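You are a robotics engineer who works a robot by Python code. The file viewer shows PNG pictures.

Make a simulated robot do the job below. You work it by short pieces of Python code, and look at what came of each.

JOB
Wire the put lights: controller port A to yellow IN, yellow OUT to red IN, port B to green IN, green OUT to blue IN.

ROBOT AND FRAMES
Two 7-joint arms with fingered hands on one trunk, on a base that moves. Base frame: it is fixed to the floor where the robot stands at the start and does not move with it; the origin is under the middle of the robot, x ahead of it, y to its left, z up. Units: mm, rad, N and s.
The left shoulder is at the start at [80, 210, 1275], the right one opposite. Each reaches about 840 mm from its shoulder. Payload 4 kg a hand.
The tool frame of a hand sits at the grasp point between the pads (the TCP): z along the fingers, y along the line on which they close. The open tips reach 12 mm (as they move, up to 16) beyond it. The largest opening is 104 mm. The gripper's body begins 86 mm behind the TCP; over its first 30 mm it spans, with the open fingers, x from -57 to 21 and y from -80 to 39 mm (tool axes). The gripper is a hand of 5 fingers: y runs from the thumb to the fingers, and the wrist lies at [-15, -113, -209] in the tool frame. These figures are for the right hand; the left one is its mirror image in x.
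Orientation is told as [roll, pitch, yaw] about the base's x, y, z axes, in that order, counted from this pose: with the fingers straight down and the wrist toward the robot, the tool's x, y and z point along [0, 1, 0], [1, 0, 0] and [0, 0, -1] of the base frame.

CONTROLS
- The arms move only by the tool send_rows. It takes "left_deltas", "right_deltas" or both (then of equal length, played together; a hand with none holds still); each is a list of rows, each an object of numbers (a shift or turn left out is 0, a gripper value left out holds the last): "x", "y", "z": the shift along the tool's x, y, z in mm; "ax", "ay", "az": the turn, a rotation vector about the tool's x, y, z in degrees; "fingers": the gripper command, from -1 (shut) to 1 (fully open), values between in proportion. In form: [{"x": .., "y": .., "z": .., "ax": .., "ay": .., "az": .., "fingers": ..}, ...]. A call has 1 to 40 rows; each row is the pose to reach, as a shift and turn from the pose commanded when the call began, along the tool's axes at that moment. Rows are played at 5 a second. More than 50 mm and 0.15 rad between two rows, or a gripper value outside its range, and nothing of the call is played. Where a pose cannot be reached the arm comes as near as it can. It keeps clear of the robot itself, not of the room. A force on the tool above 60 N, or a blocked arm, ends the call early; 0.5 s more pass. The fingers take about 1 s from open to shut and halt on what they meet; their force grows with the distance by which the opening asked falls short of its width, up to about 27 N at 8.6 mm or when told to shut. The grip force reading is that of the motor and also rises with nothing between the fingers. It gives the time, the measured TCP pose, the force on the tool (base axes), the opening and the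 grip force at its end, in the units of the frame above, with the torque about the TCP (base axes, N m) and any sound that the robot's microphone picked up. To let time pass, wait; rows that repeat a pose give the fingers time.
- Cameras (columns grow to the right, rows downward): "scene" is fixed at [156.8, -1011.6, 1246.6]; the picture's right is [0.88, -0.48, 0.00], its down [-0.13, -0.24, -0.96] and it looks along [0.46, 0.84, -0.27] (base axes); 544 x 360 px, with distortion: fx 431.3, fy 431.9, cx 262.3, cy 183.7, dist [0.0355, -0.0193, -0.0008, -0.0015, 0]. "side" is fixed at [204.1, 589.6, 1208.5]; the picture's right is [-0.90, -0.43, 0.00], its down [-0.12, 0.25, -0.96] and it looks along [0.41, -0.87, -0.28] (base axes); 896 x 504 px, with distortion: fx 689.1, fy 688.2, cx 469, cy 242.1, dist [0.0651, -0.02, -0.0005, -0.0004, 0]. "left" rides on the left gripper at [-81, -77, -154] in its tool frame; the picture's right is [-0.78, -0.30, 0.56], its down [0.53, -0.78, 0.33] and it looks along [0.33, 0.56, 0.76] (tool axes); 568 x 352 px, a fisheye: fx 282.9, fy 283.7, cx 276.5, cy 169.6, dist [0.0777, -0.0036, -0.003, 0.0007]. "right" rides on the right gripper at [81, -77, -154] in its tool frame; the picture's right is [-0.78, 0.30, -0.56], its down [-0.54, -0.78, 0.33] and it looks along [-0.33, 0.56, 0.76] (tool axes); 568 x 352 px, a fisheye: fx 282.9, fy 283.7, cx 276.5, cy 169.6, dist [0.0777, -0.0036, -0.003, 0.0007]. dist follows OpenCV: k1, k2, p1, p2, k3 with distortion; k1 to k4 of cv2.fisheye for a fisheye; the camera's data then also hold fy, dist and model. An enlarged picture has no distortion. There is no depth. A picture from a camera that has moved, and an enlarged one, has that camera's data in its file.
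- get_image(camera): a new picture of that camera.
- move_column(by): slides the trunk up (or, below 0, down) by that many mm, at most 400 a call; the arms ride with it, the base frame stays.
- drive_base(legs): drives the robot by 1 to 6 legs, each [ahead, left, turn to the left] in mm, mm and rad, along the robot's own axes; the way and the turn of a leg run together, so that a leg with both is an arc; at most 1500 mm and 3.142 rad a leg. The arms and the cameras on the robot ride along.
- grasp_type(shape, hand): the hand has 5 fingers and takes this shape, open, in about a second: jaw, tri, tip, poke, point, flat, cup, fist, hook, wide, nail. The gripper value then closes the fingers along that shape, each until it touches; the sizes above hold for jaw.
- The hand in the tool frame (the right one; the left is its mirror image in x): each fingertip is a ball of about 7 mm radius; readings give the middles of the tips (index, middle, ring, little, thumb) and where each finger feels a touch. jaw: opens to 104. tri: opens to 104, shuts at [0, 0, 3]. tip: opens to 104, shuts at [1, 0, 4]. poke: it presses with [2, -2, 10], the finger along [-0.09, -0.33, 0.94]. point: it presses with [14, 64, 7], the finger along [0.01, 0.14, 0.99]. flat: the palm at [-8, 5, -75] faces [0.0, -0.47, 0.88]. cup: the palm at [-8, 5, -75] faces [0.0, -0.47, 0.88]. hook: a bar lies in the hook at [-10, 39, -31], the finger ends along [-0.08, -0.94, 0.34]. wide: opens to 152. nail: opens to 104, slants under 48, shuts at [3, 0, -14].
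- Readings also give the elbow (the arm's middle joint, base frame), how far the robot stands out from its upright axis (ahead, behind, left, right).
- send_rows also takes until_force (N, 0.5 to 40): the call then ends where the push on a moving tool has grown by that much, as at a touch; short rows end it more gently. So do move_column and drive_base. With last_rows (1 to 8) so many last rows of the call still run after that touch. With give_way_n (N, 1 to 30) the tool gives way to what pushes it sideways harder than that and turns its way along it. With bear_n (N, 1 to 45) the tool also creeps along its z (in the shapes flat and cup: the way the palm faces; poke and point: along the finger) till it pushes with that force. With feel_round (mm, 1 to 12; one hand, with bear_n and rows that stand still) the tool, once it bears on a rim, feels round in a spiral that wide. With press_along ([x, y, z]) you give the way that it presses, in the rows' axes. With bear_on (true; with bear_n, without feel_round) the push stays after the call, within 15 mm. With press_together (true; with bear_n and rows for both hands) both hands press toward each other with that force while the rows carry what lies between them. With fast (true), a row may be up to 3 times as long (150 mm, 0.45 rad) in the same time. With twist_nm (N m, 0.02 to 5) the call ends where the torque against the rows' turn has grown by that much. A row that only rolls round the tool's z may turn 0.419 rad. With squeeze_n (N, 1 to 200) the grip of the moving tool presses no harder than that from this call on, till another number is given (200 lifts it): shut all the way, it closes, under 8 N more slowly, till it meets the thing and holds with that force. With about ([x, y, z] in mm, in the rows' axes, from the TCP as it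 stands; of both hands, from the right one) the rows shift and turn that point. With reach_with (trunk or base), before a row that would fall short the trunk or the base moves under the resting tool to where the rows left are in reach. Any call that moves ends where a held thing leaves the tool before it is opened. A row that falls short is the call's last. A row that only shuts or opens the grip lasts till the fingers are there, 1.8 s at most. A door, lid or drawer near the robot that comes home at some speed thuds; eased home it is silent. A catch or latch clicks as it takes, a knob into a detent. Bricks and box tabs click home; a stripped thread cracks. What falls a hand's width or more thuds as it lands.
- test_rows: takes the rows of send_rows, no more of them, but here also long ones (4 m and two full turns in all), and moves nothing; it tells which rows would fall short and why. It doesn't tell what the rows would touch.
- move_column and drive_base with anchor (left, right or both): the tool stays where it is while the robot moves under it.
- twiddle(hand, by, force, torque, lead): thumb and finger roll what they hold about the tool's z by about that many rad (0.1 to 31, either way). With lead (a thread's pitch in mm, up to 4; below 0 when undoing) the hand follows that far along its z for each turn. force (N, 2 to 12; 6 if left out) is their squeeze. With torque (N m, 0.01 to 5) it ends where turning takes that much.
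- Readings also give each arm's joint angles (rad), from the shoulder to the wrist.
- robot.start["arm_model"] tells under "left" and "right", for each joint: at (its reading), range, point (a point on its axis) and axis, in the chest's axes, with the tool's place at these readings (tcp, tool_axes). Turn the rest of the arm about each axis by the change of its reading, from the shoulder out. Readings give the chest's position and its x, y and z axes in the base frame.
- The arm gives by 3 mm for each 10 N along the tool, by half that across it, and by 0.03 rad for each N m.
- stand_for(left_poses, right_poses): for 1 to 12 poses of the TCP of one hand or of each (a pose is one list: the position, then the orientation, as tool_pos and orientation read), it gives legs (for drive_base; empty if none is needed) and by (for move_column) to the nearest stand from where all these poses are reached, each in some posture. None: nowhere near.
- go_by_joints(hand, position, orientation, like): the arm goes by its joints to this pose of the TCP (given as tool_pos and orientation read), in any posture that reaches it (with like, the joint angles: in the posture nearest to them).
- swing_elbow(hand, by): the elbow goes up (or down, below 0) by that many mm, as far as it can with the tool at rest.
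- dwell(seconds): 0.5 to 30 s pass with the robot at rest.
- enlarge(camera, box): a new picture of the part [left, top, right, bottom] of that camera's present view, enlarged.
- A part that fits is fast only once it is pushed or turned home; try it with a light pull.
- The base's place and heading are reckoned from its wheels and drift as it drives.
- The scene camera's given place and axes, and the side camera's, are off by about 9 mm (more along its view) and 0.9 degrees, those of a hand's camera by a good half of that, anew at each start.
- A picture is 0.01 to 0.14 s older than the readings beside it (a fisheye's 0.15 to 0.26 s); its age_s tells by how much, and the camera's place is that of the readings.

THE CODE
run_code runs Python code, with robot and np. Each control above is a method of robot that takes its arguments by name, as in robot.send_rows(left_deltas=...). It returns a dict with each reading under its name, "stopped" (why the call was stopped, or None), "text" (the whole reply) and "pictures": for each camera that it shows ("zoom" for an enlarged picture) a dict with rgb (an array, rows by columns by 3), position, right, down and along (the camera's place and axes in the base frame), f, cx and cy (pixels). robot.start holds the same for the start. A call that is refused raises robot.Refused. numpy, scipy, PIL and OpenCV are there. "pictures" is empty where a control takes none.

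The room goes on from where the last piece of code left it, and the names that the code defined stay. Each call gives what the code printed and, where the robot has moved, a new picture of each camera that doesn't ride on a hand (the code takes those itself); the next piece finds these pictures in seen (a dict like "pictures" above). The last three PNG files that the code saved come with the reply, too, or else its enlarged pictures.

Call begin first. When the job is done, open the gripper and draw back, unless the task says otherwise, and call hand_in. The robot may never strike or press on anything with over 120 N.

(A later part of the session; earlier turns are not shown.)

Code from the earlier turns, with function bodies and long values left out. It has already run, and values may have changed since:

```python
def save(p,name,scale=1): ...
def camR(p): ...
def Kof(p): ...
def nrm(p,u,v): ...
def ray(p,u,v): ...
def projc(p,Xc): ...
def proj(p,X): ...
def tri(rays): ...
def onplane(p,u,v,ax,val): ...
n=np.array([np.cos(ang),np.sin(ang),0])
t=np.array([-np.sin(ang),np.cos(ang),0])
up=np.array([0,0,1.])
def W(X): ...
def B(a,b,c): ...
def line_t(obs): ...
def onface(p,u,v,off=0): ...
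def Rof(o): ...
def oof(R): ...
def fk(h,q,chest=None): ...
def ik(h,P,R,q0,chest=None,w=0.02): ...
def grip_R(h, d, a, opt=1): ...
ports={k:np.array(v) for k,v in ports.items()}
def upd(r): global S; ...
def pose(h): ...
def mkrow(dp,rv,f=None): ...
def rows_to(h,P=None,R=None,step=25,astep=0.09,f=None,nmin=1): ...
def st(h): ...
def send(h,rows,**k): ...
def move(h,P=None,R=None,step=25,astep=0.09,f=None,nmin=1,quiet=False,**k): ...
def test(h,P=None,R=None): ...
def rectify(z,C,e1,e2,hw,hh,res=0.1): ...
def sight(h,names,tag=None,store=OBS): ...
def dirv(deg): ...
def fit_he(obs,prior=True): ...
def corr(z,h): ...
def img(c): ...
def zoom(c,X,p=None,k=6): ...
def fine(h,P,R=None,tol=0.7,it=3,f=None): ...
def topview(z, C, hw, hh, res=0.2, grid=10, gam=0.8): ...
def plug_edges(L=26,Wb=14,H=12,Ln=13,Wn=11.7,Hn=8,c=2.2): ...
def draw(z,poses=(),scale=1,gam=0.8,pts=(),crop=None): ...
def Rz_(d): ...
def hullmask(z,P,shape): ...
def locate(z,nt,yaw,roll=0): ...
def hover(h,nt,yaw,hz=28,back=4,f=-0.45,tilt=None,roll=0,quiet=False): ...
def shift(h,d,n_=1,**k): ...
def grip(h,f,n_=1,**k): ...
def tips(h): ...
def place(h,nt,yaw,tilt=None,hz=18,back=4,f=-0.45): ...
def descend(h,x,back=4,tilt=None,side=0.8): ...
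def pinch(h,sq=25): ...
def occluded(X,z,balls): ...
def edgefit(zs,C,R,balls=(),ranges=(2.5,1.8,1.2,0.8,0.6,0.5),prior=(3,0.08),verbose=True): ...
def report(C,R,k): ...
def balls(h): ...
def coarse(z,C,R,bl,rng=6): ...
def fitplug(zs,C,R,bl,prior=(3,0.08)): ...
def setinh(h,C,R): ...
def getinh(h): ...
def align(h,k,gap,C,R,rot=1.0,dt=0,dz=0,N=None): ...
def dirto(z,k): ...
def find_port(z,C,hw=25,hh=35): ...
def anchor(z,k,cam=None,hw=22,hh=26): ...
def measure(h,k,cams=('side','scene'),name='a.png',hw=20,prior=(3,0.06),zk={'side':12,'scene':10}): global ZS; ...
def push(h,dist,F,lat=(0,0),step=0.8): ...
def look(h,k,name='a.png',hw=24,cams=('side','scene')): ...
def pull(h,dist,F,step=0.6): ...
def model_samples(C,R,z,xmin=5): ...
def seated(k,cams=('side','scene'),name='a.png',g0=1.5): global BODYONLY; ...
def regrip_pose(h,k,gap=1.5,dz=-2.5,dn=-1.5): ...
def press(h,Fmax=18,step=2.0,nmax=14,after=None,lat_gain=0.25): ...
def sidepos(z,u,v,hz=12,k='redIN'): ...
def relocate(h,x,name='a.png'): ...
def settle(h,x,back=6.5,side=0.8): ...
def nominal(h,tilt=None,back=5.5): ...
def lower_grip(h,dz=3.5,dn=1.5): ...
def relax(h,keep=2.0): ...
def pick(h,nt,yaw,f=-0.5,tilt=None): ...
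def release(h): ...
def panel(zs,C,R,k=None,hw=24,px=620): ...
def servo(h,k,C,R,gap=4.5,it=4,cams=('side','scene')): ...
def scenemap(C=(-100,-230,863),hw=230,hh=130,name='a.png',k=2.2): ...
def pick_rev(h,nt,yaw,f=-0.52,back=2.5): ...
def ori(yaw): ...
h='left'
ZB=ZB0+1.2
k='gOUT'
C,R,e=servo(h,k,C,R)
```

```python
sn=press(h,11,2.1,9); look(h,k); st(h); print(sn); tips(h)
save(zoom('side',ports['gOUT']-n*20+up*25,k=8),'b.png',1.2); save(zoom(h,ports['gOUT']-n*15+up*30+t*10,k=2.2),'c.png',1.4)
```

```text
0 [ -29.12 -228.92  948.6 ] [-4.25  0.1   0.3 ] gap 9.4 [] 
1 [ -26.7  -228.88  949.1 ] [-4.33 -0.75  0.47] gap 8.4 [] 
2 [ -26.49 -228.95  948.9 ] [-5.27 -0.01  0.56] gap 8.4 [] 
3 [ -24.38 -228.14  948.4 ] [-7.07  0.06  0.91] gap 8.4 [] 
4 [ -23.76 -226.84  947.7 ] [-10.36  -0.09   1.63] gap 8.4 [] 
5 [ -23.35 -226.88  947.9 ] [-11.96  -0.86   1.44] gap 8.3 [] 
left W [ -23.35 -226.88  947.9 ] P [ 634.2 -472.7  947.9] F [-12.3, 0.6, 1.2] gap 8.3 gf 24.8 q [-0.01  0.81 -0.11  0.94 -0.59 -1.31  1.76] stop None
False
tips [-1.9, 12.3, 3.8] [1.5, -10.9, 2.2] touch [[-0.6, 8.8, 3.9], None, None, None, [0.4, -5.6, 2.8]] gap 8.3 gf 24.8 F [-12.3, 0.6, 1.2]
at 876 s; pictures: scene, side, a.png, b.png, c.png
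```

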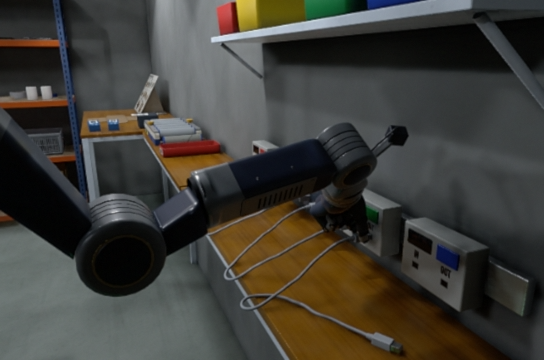

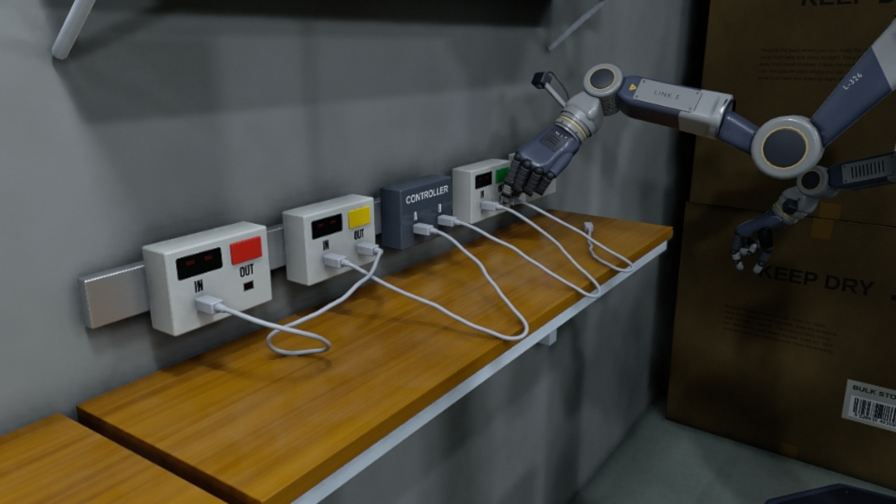

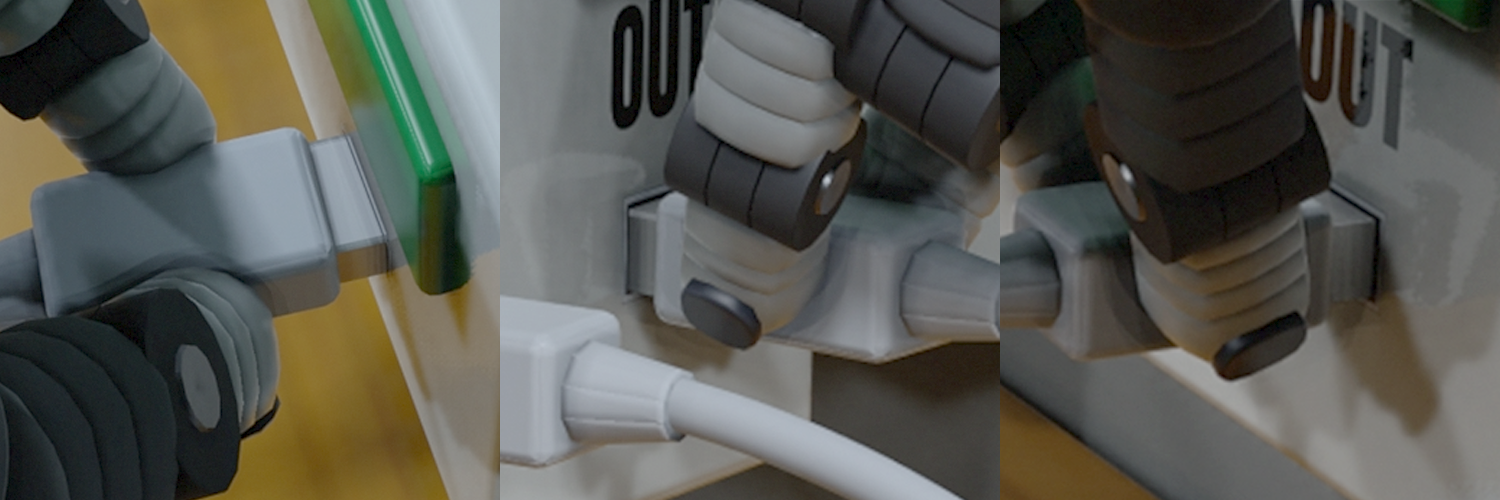

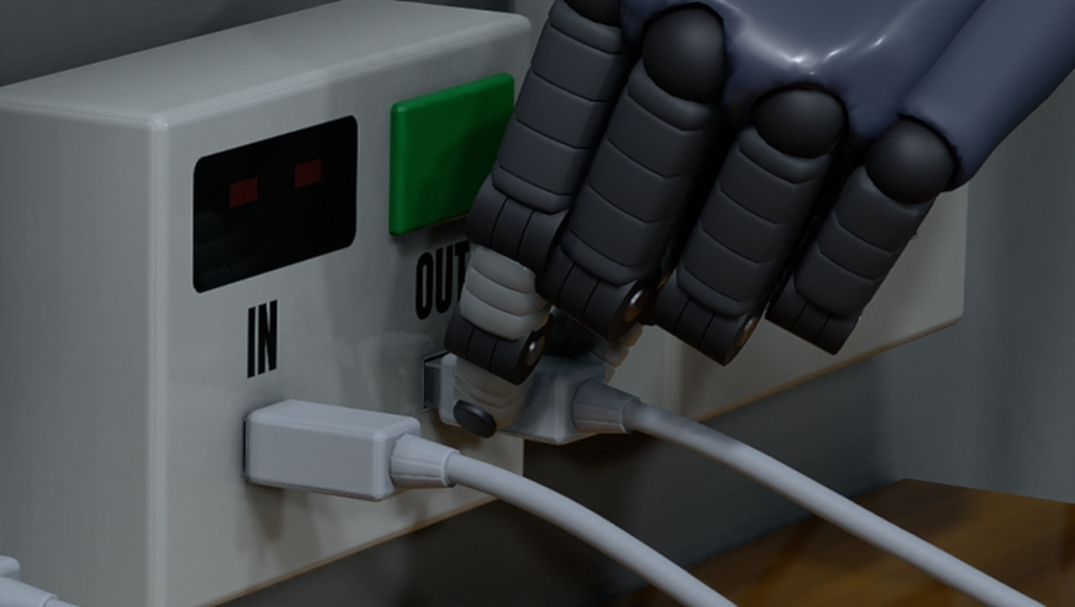

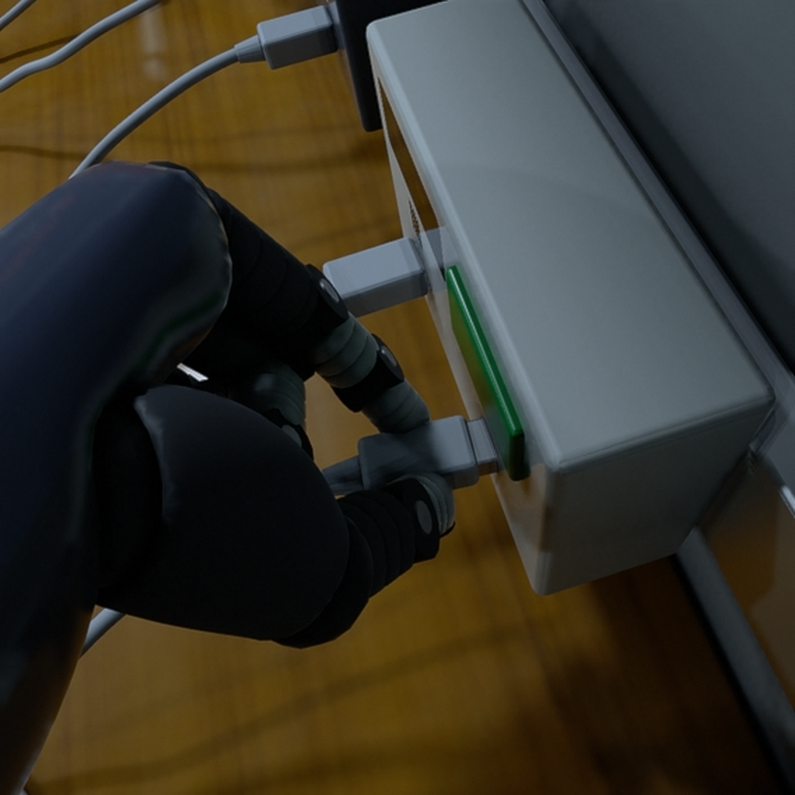

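```python
lower_grip(h,dz=1.5,dn=1.0); sn=press(h,15.5,2.2,10); look(h,k); st(h); print(sn)
```

```text
relaxed F [-2.57 -0.58 -1.03]
None None
tips [-1.3, 11.8, 4.2] [0.0, -14.4, 3.2] touch [[-0.9, 6.9, 3.5], None, None, None, [0.0, -7.9, 2.7]] gap 10.5 gf 7.1 F [-0.1, 0.5, -0.9]
tips [-0.7, 11.0, 3.8] [-0.4, -11.4, 2.7] touch [[-0.9, 6.7, 3.9], None, None, None, [-0.9, -7.7, 1.6]] gap 8.6 gf 24.6 F [0.1, 1.2, -0.4]
0 [ -25.12 -227.94  947.3 ] [-3.54  0.66  0.01] gap 8.5 [] 
1 [ -24.11 -227.19  947.  ] [-7.57  0.52  0.9 ] gap 8.5 [] 
2 [ -22.42 -226.34  947.6 ] [-10.25   1.12   1.  ] gap 8.5 [] 
3 [ -21.95 -226.08  947.2 ] [-11.61   2.02   0.52] gap 8.5 [] 
4 [ -18.27 -227.07  948.  ] [-12.     0.5    0.56] gap 8.5 ['heard: snap'] 
5 [ -17.88 -227.01  948.  ] [-15.28  -0.57   1.11] gap 8.4 [] 
6 [ -16.05 -226.34  948.7 ] [-17.63  -0.9    2.41] gap 8.3 [] 
left W [ -16.05 -226.34  948.7 ] P [ 641.5 -473.2  948.7] F [-17.2, 2.3, 2.4] gap 8.3 gf 25.3 q [-0.02  0.84 -0.1   0.89 -0.59 -1.29  1.77] stop None
True
at 892 s; pictures: scene, side, a.png
```

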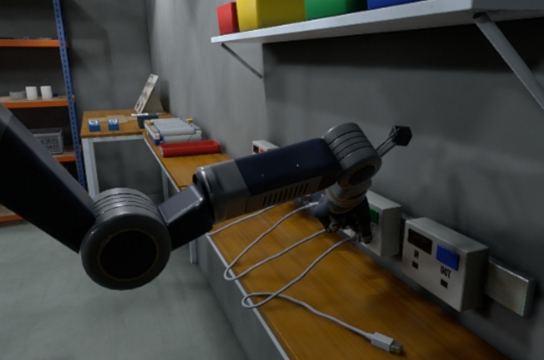

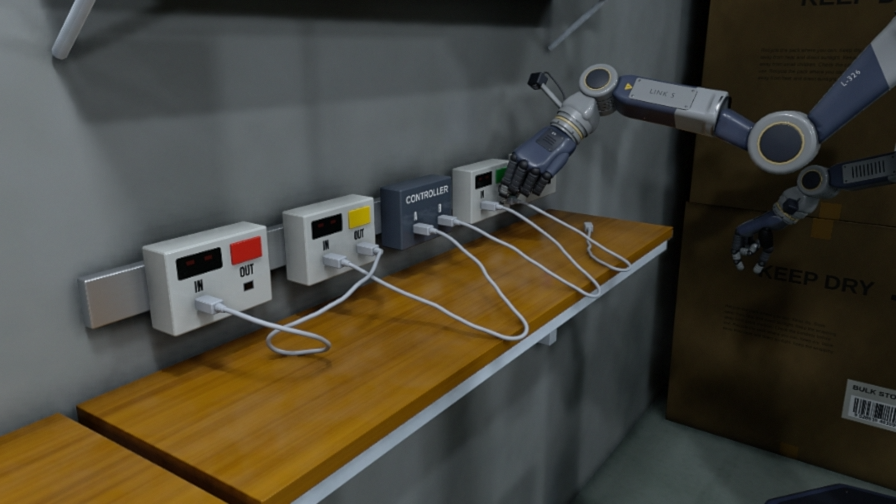

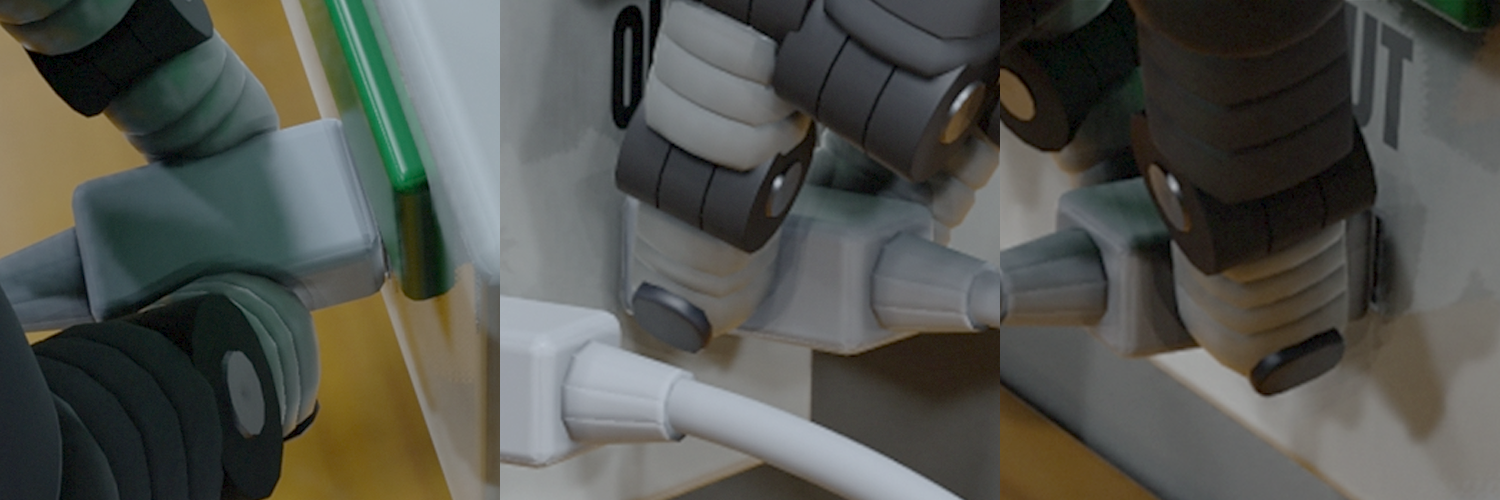

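```python
relax(h); release(h)
move(h,B(-120,-400,1010),grip_R(h,dirv(-45),35),step=15,astep=0.07)
C,R=seated('gOUT',g0=1,name='b.png')
z=scenemap(C=(-120,-300,864),hw=180,hh=140)
save(img(h),'c.png',1.8)
```

```text
relaxed F [-2.5   1.27 -1.04]
tips [0.6, 20.0, 4.7] [0.5, -20.2, 2.5] touch None gap 28.2 gf 0.0 F [0.3, -0.4, 0.5]
  move left err 2.1 0.003 stop None
gOUT gap 0.34 q 0.40
nose tip rel port (n,t,z) [12.64  1.96  0.74] yaw,pitch(down+),roll [ 3.36 -1.48 -3.86]
at 903 s; pictures: scene, side, b.png, a.png, c.png
```

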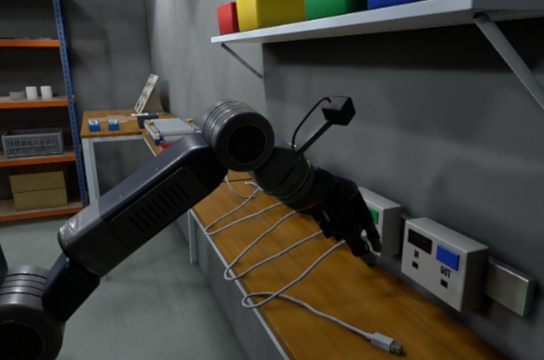

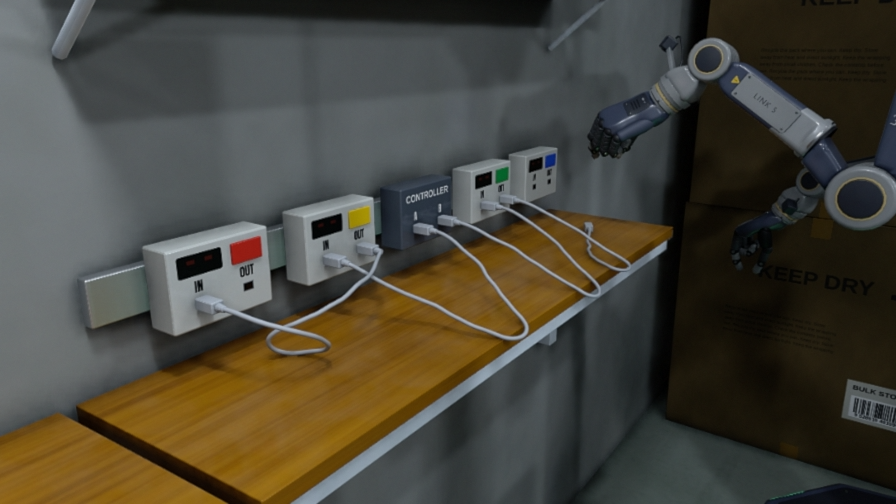

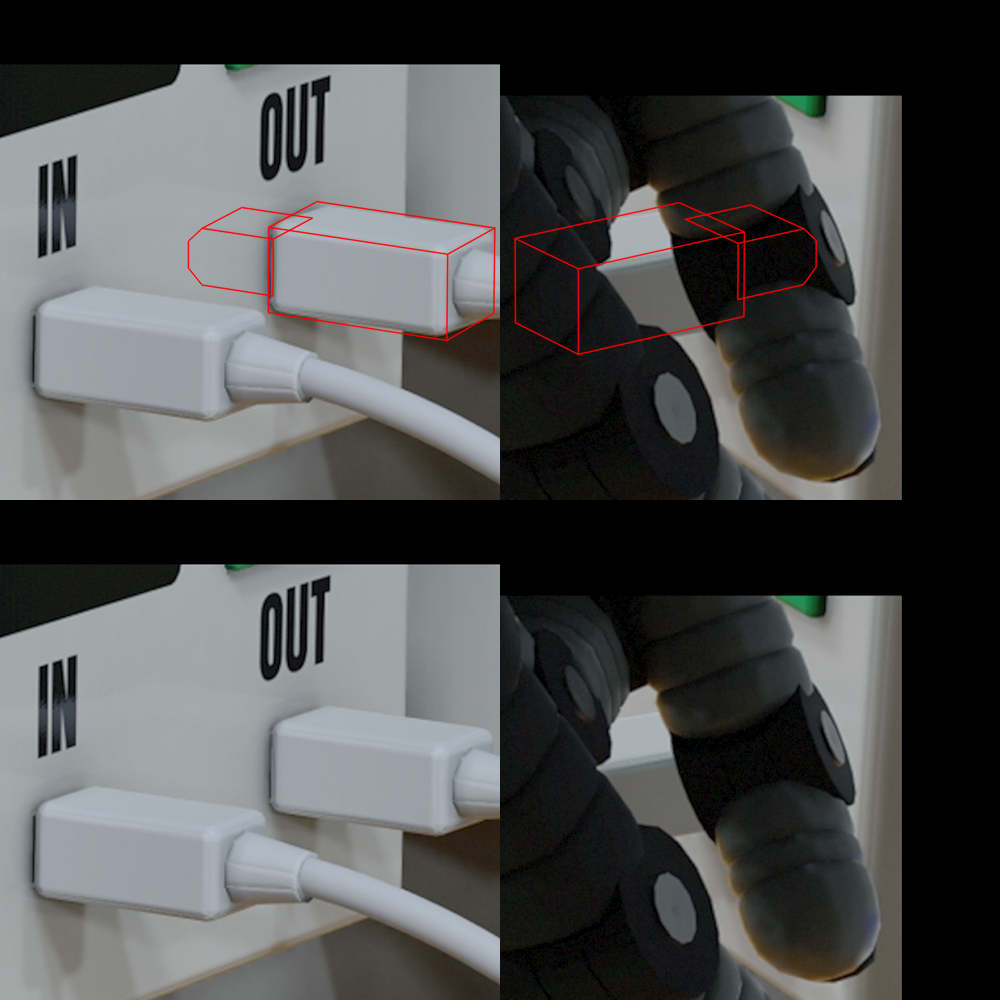

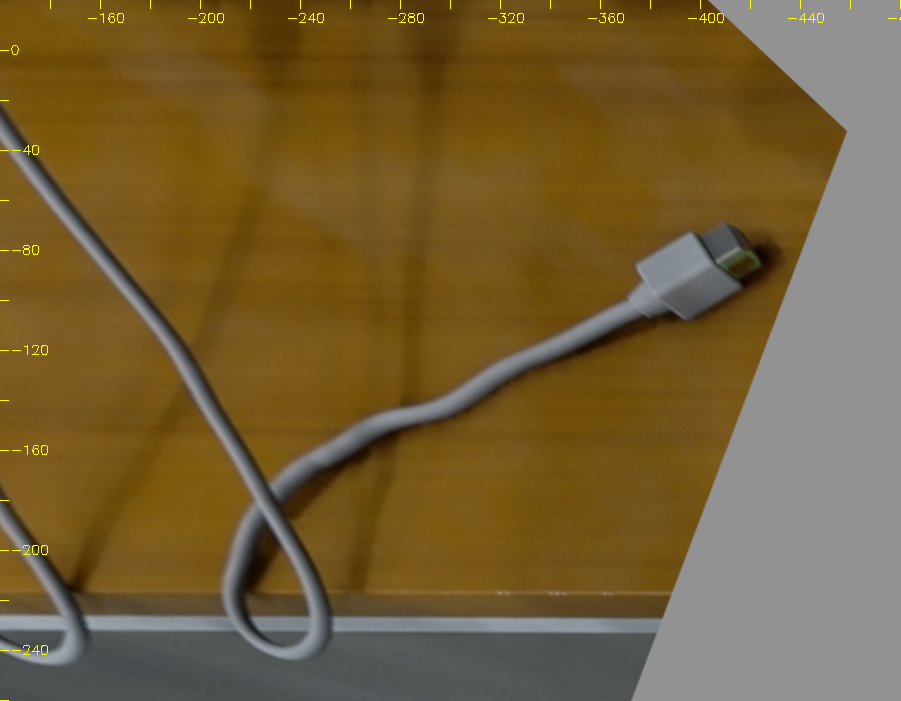

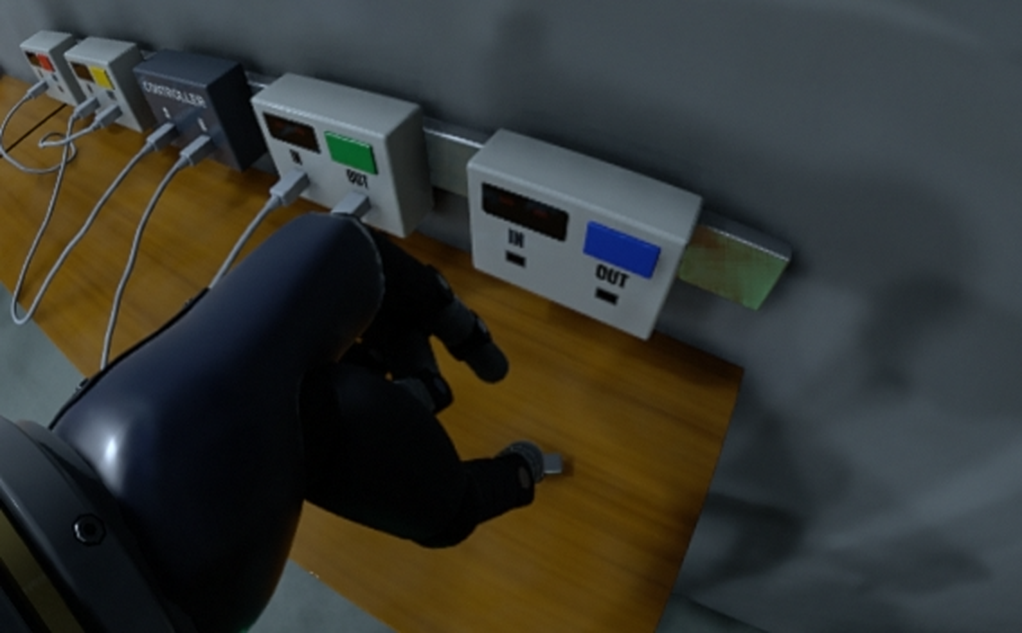

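```python
x=hover(h,(-91,-399),-58,f=-0.5,tilt=35); st(h)
save(zoom('scene',B(x[0],x[1],ZB+8),k=8),'c.png',1.4)
```

```text
plug [ -91.93 -402.03  -59.5 ] score 0.79
left W [ -99.91 -386.01  900.9 ] P [ 535.9 -619.4  900.9] F [-0.9, 0.9, 0.7] gap 28.3 gf 0.1 q [ 0.09  0.31 -0.13  1.48  0.21 -0.94  0.64] stop None
at 905 s; pictures: scene, side, a.png, c.png
```

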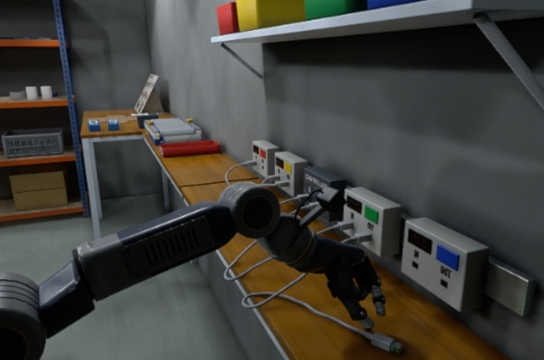

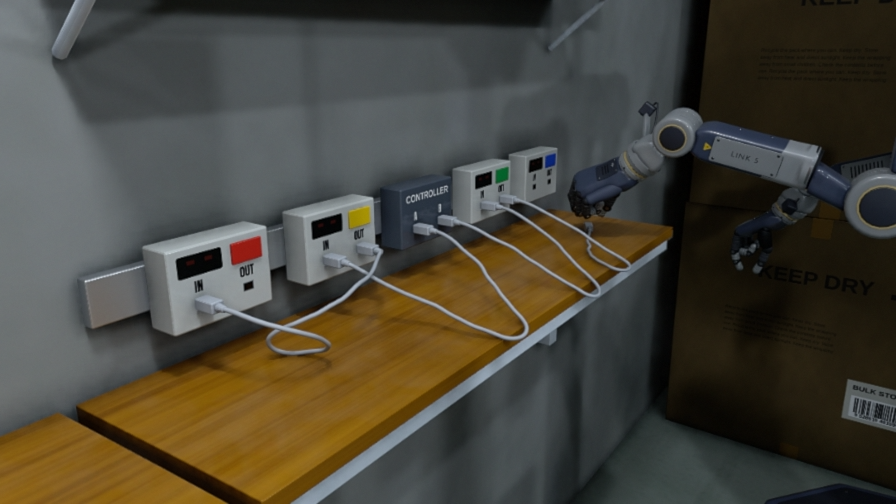

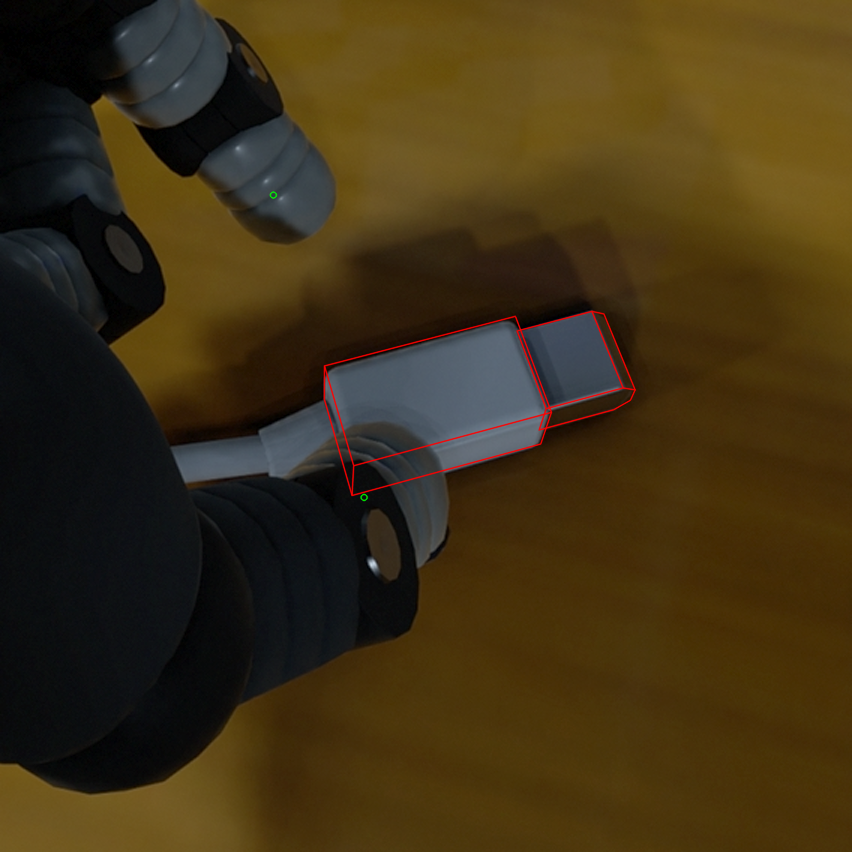

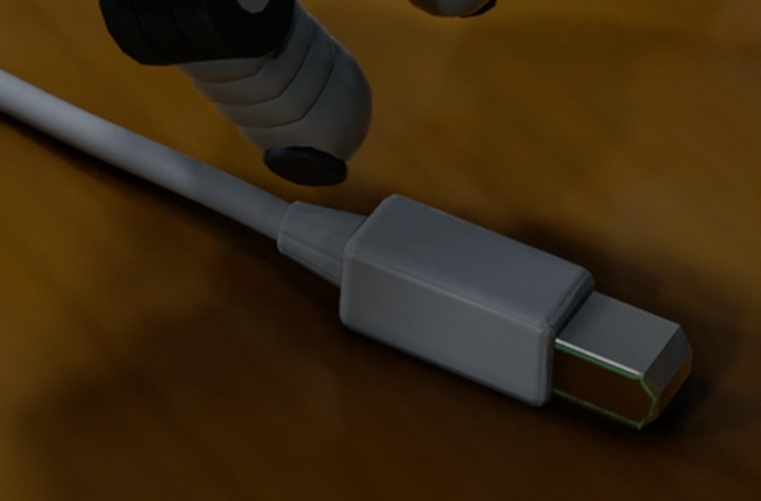

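```python
ok=descend(h,x,back=6,tilt=35); print(ok)
if ok:
    x2=relocate(h,x)
    if np.linalg.norm((x2-x)[:2])>5 or abs(x2[2]-x[2])>6: print('fit differs, keep hover fit'); x2=x
    x=x2; settle(h,x,back=6); pinch(h)
    Pt,Rt=pose(h); save(zoom(h,Pt,k=4),'b.png',1.3); save(zoom('scene',Pt,k=8),'c.png',1.4)
st(h)
```

```text
move left err 4.5 0.000 stop stopped in row 6 (left hand): the force on the tool changed by as much as was asked; the commanded pose now lies on the row's line, as far along as the tool got
down [ -92.63 -394.57  871.7 ] target [ -94.28 -396.45  873.  ] touch [[-1.5, 8.6, 1.4], None, None, None, [-2.9, -6.2, 2.2]] F [-0.1, 0.3, 0.2]
True
plug [ -85.28 -411.88  -59.58] score 0.55 in tool [-10.53  -0.39  13.89]
fit differs, keep hover fit
z 871.8 touch [None, None, None, None, [4.7, -18.0, 11.0]]
z 872.5 lifts 4 touch None
tips [-1.5, 11.7, 4.5] [-0.7, -12.3, 2.7] touch [[0.1, 7.9, 3.1], None, None, None, [-1.1, -8.4, 3.0]] gap 12.5 gf 7.4 F [0.6, 0.9, 0.2]
tips [-0.8, 11.1, 4.2] [0.4, -12.1, 1.7] touch [[0.0, 7.4, 2.7], None, None, None, [0.7, -6.7, 2.3]] gap 9.9 gf 25.1 F [-0.3, 0.3, -0.1]
left W [ -94.5  -393.52  872.5 ] P [ 540.2 -627.6  872.5] F [-0.3, 0.3, -0.1] gap 9.9 gf 25.1 q [ 0.08  0.31 -0.14  1.38  0.24 -0.85  0.59] stop None
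at 919 s; pictures: scene, side, a.png, b.png, c.png
```

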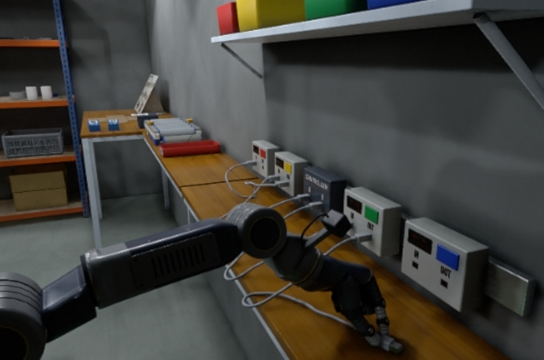

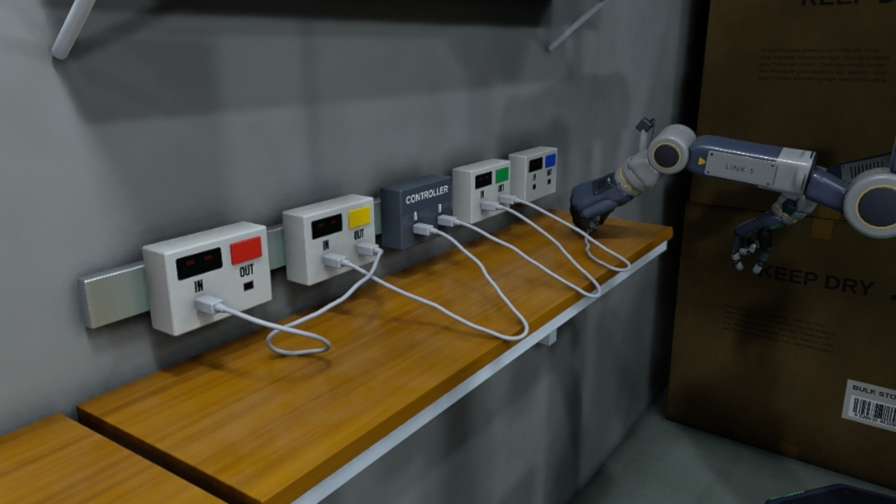

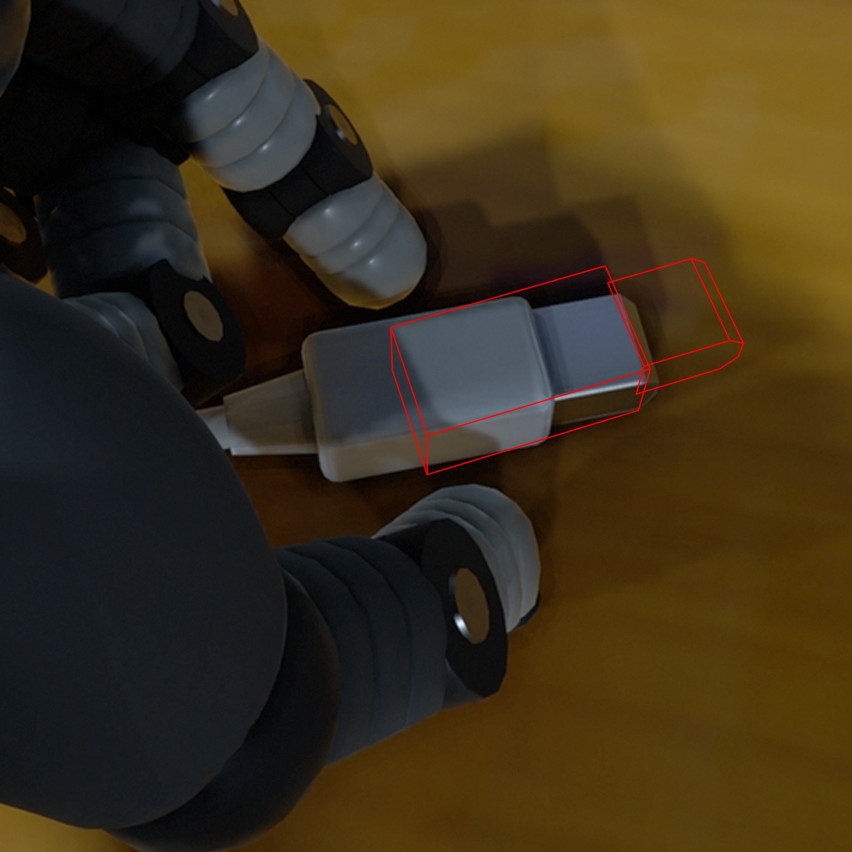

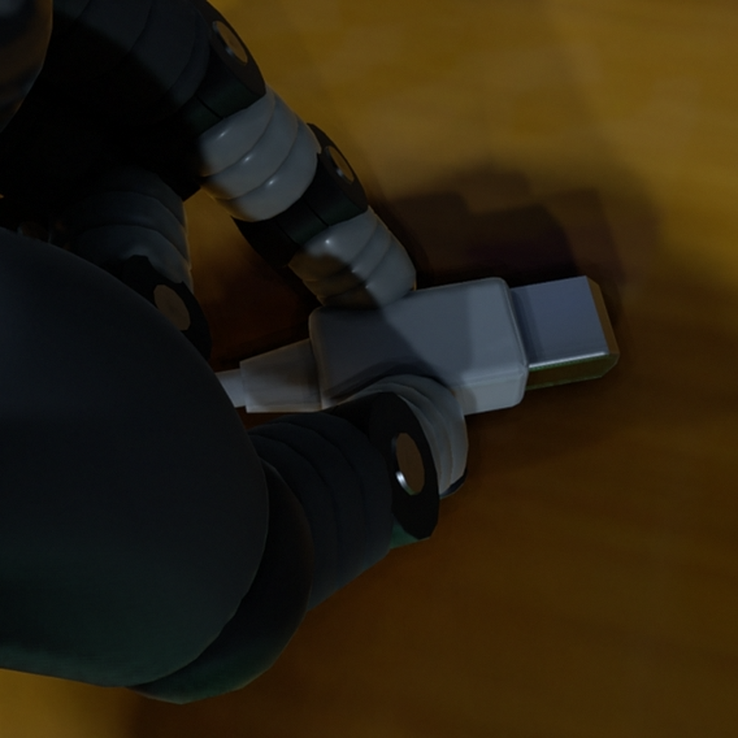

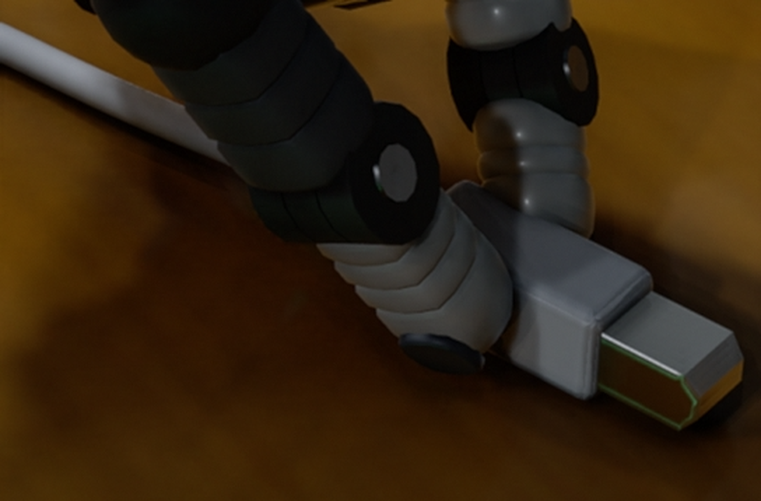

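```python
shift(h,up*15,4); tips(h)
move(h,B(-88,-378,918),grip_R(h,dirv(-30),35),step=8,astep=0.06); tips(h)
move(h,B(-80,-350,955),grip_R(h,dirv(-2),35),step=8,astep=0.06); tips(h)
k='bIN'
nominal(h,back=8); C,R=getinh(h); align(h,k,16,C,R); C,R=measure(h,k,hw=24,prior=(4,0.1)); st(h)
save(zoom('side',B(-120,-300,890),k=4),'c.png',1.2)
```

```text
tips [-0.8, 11.1, 4.2] [0.4, -12.1, 1.7] touch [[0.0, 8.0, 3.3], None, None, None, [0.1, -6.9, 2.6]] gap 9.9 gf 25.2 F [0.5, -0.2, 0.0]
  move left err 2.1 0.003 stop None
tips [-0.8, 11.1, 4.2] [0.4, -12.1, 1.7] touch [[-1.4, 7.5, 2.5], None, None, None, [-0.9, -7.1, 2.8]] gap 9.8 gf 25.0 F [0.2, 0.3, 0.3]
  move left err 0.4 0.004 stop None
tips [-0.8, 11.1, 4.2] [0.4, -12.1, 1.7] touch [[-0.8, 8.4, 2.2], None, None, None, [-1.2, -6.8, 2.4]] gap 9.8 gf 25.2 F [0.2, -0.4, -0.2]
ray miss [0.11 0.08 0.12] q 0.68
nose tip rel port (n,t,z) [-17.46  -2.86   0.09] yaw,pitch(down+),roll [-5.29 -0.03 -0.9 ]
left W [ -54.02 -348.74  948.4 ] P [ 586.6 -589.   948.4] F [0.4, -0.1, 0.0] gap 9.4 gf 24.8 q [-0.27  0.63 -0.08  1.19 -0.72 -1.42  1.95] stop None
at 927 s; pictures: scene, side, a.png, c.png
```

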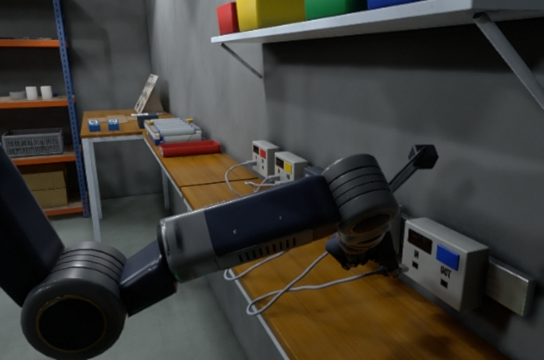

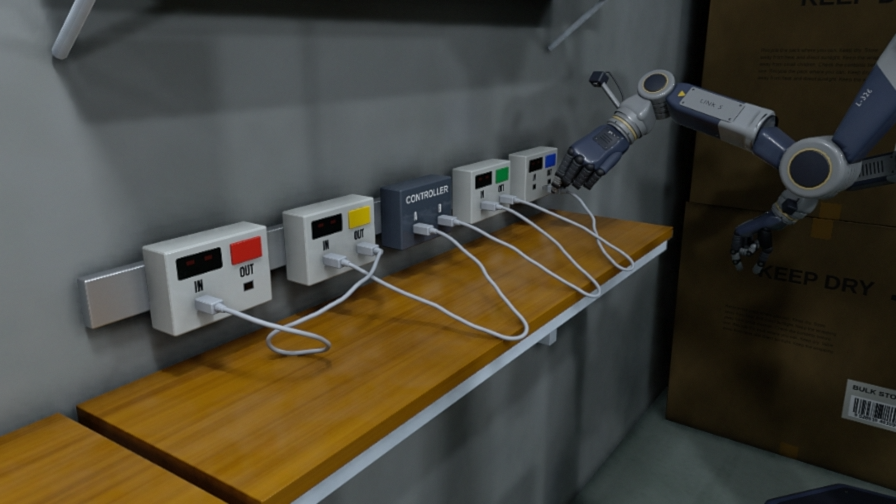

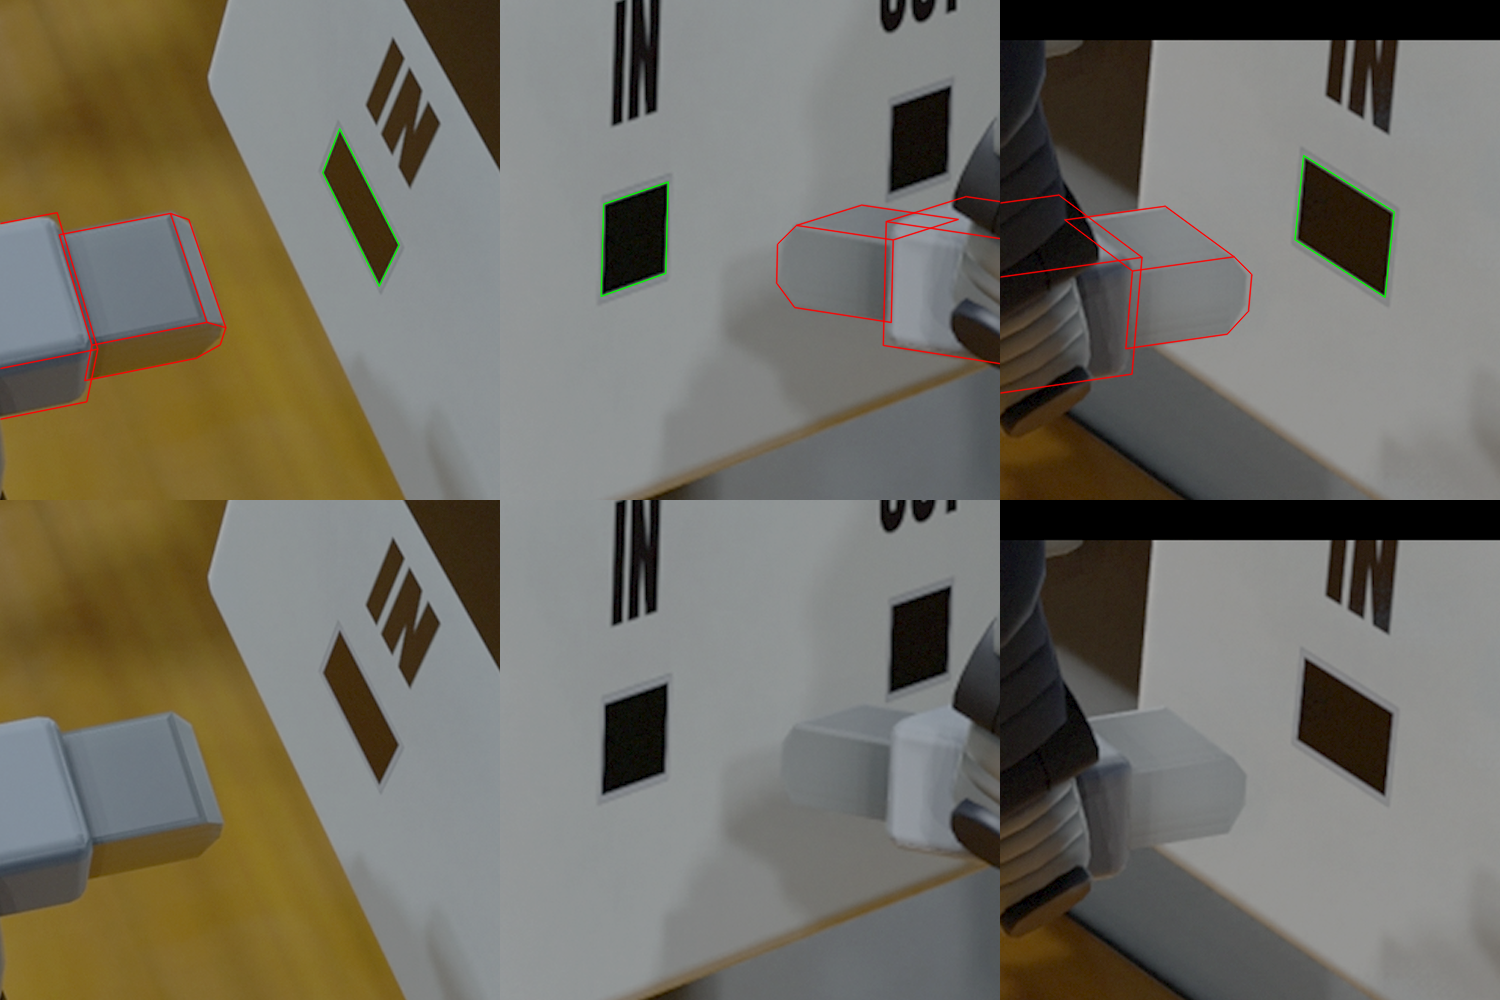

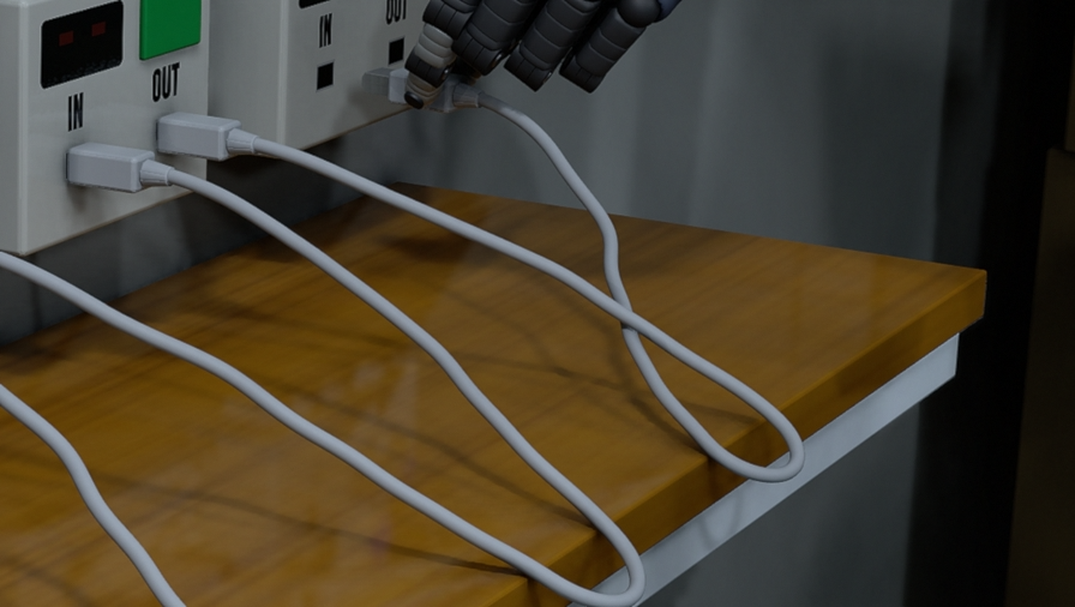

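```python
C,R,e=servo(h,k,C,R); print(e)
if abs(e[1])<0.9 and abs(e[2])<1.2:
    push(h,-e[0]+5.5,4,lat=(-e[1]*0.7,-e[2]*0.7)); look(h,k,name='b.png')
```

```text
ray miss [0.02 0.02] q 0.69
nose tip rel port (n,t,z) [-4.88  0.42 -0.71] yaw,pitch(down+),roll [-0.6  -0.43 -1.22]
[-4.88  0.42 -0.71]
push [ -31.28 -347.42  948.6 ] F(n,t,z) [-2.93  0.69 -0.6 ] gf 25.1 gap 9.3 | None
at 932 s; pictures: scene, side, a.png, b.png
```

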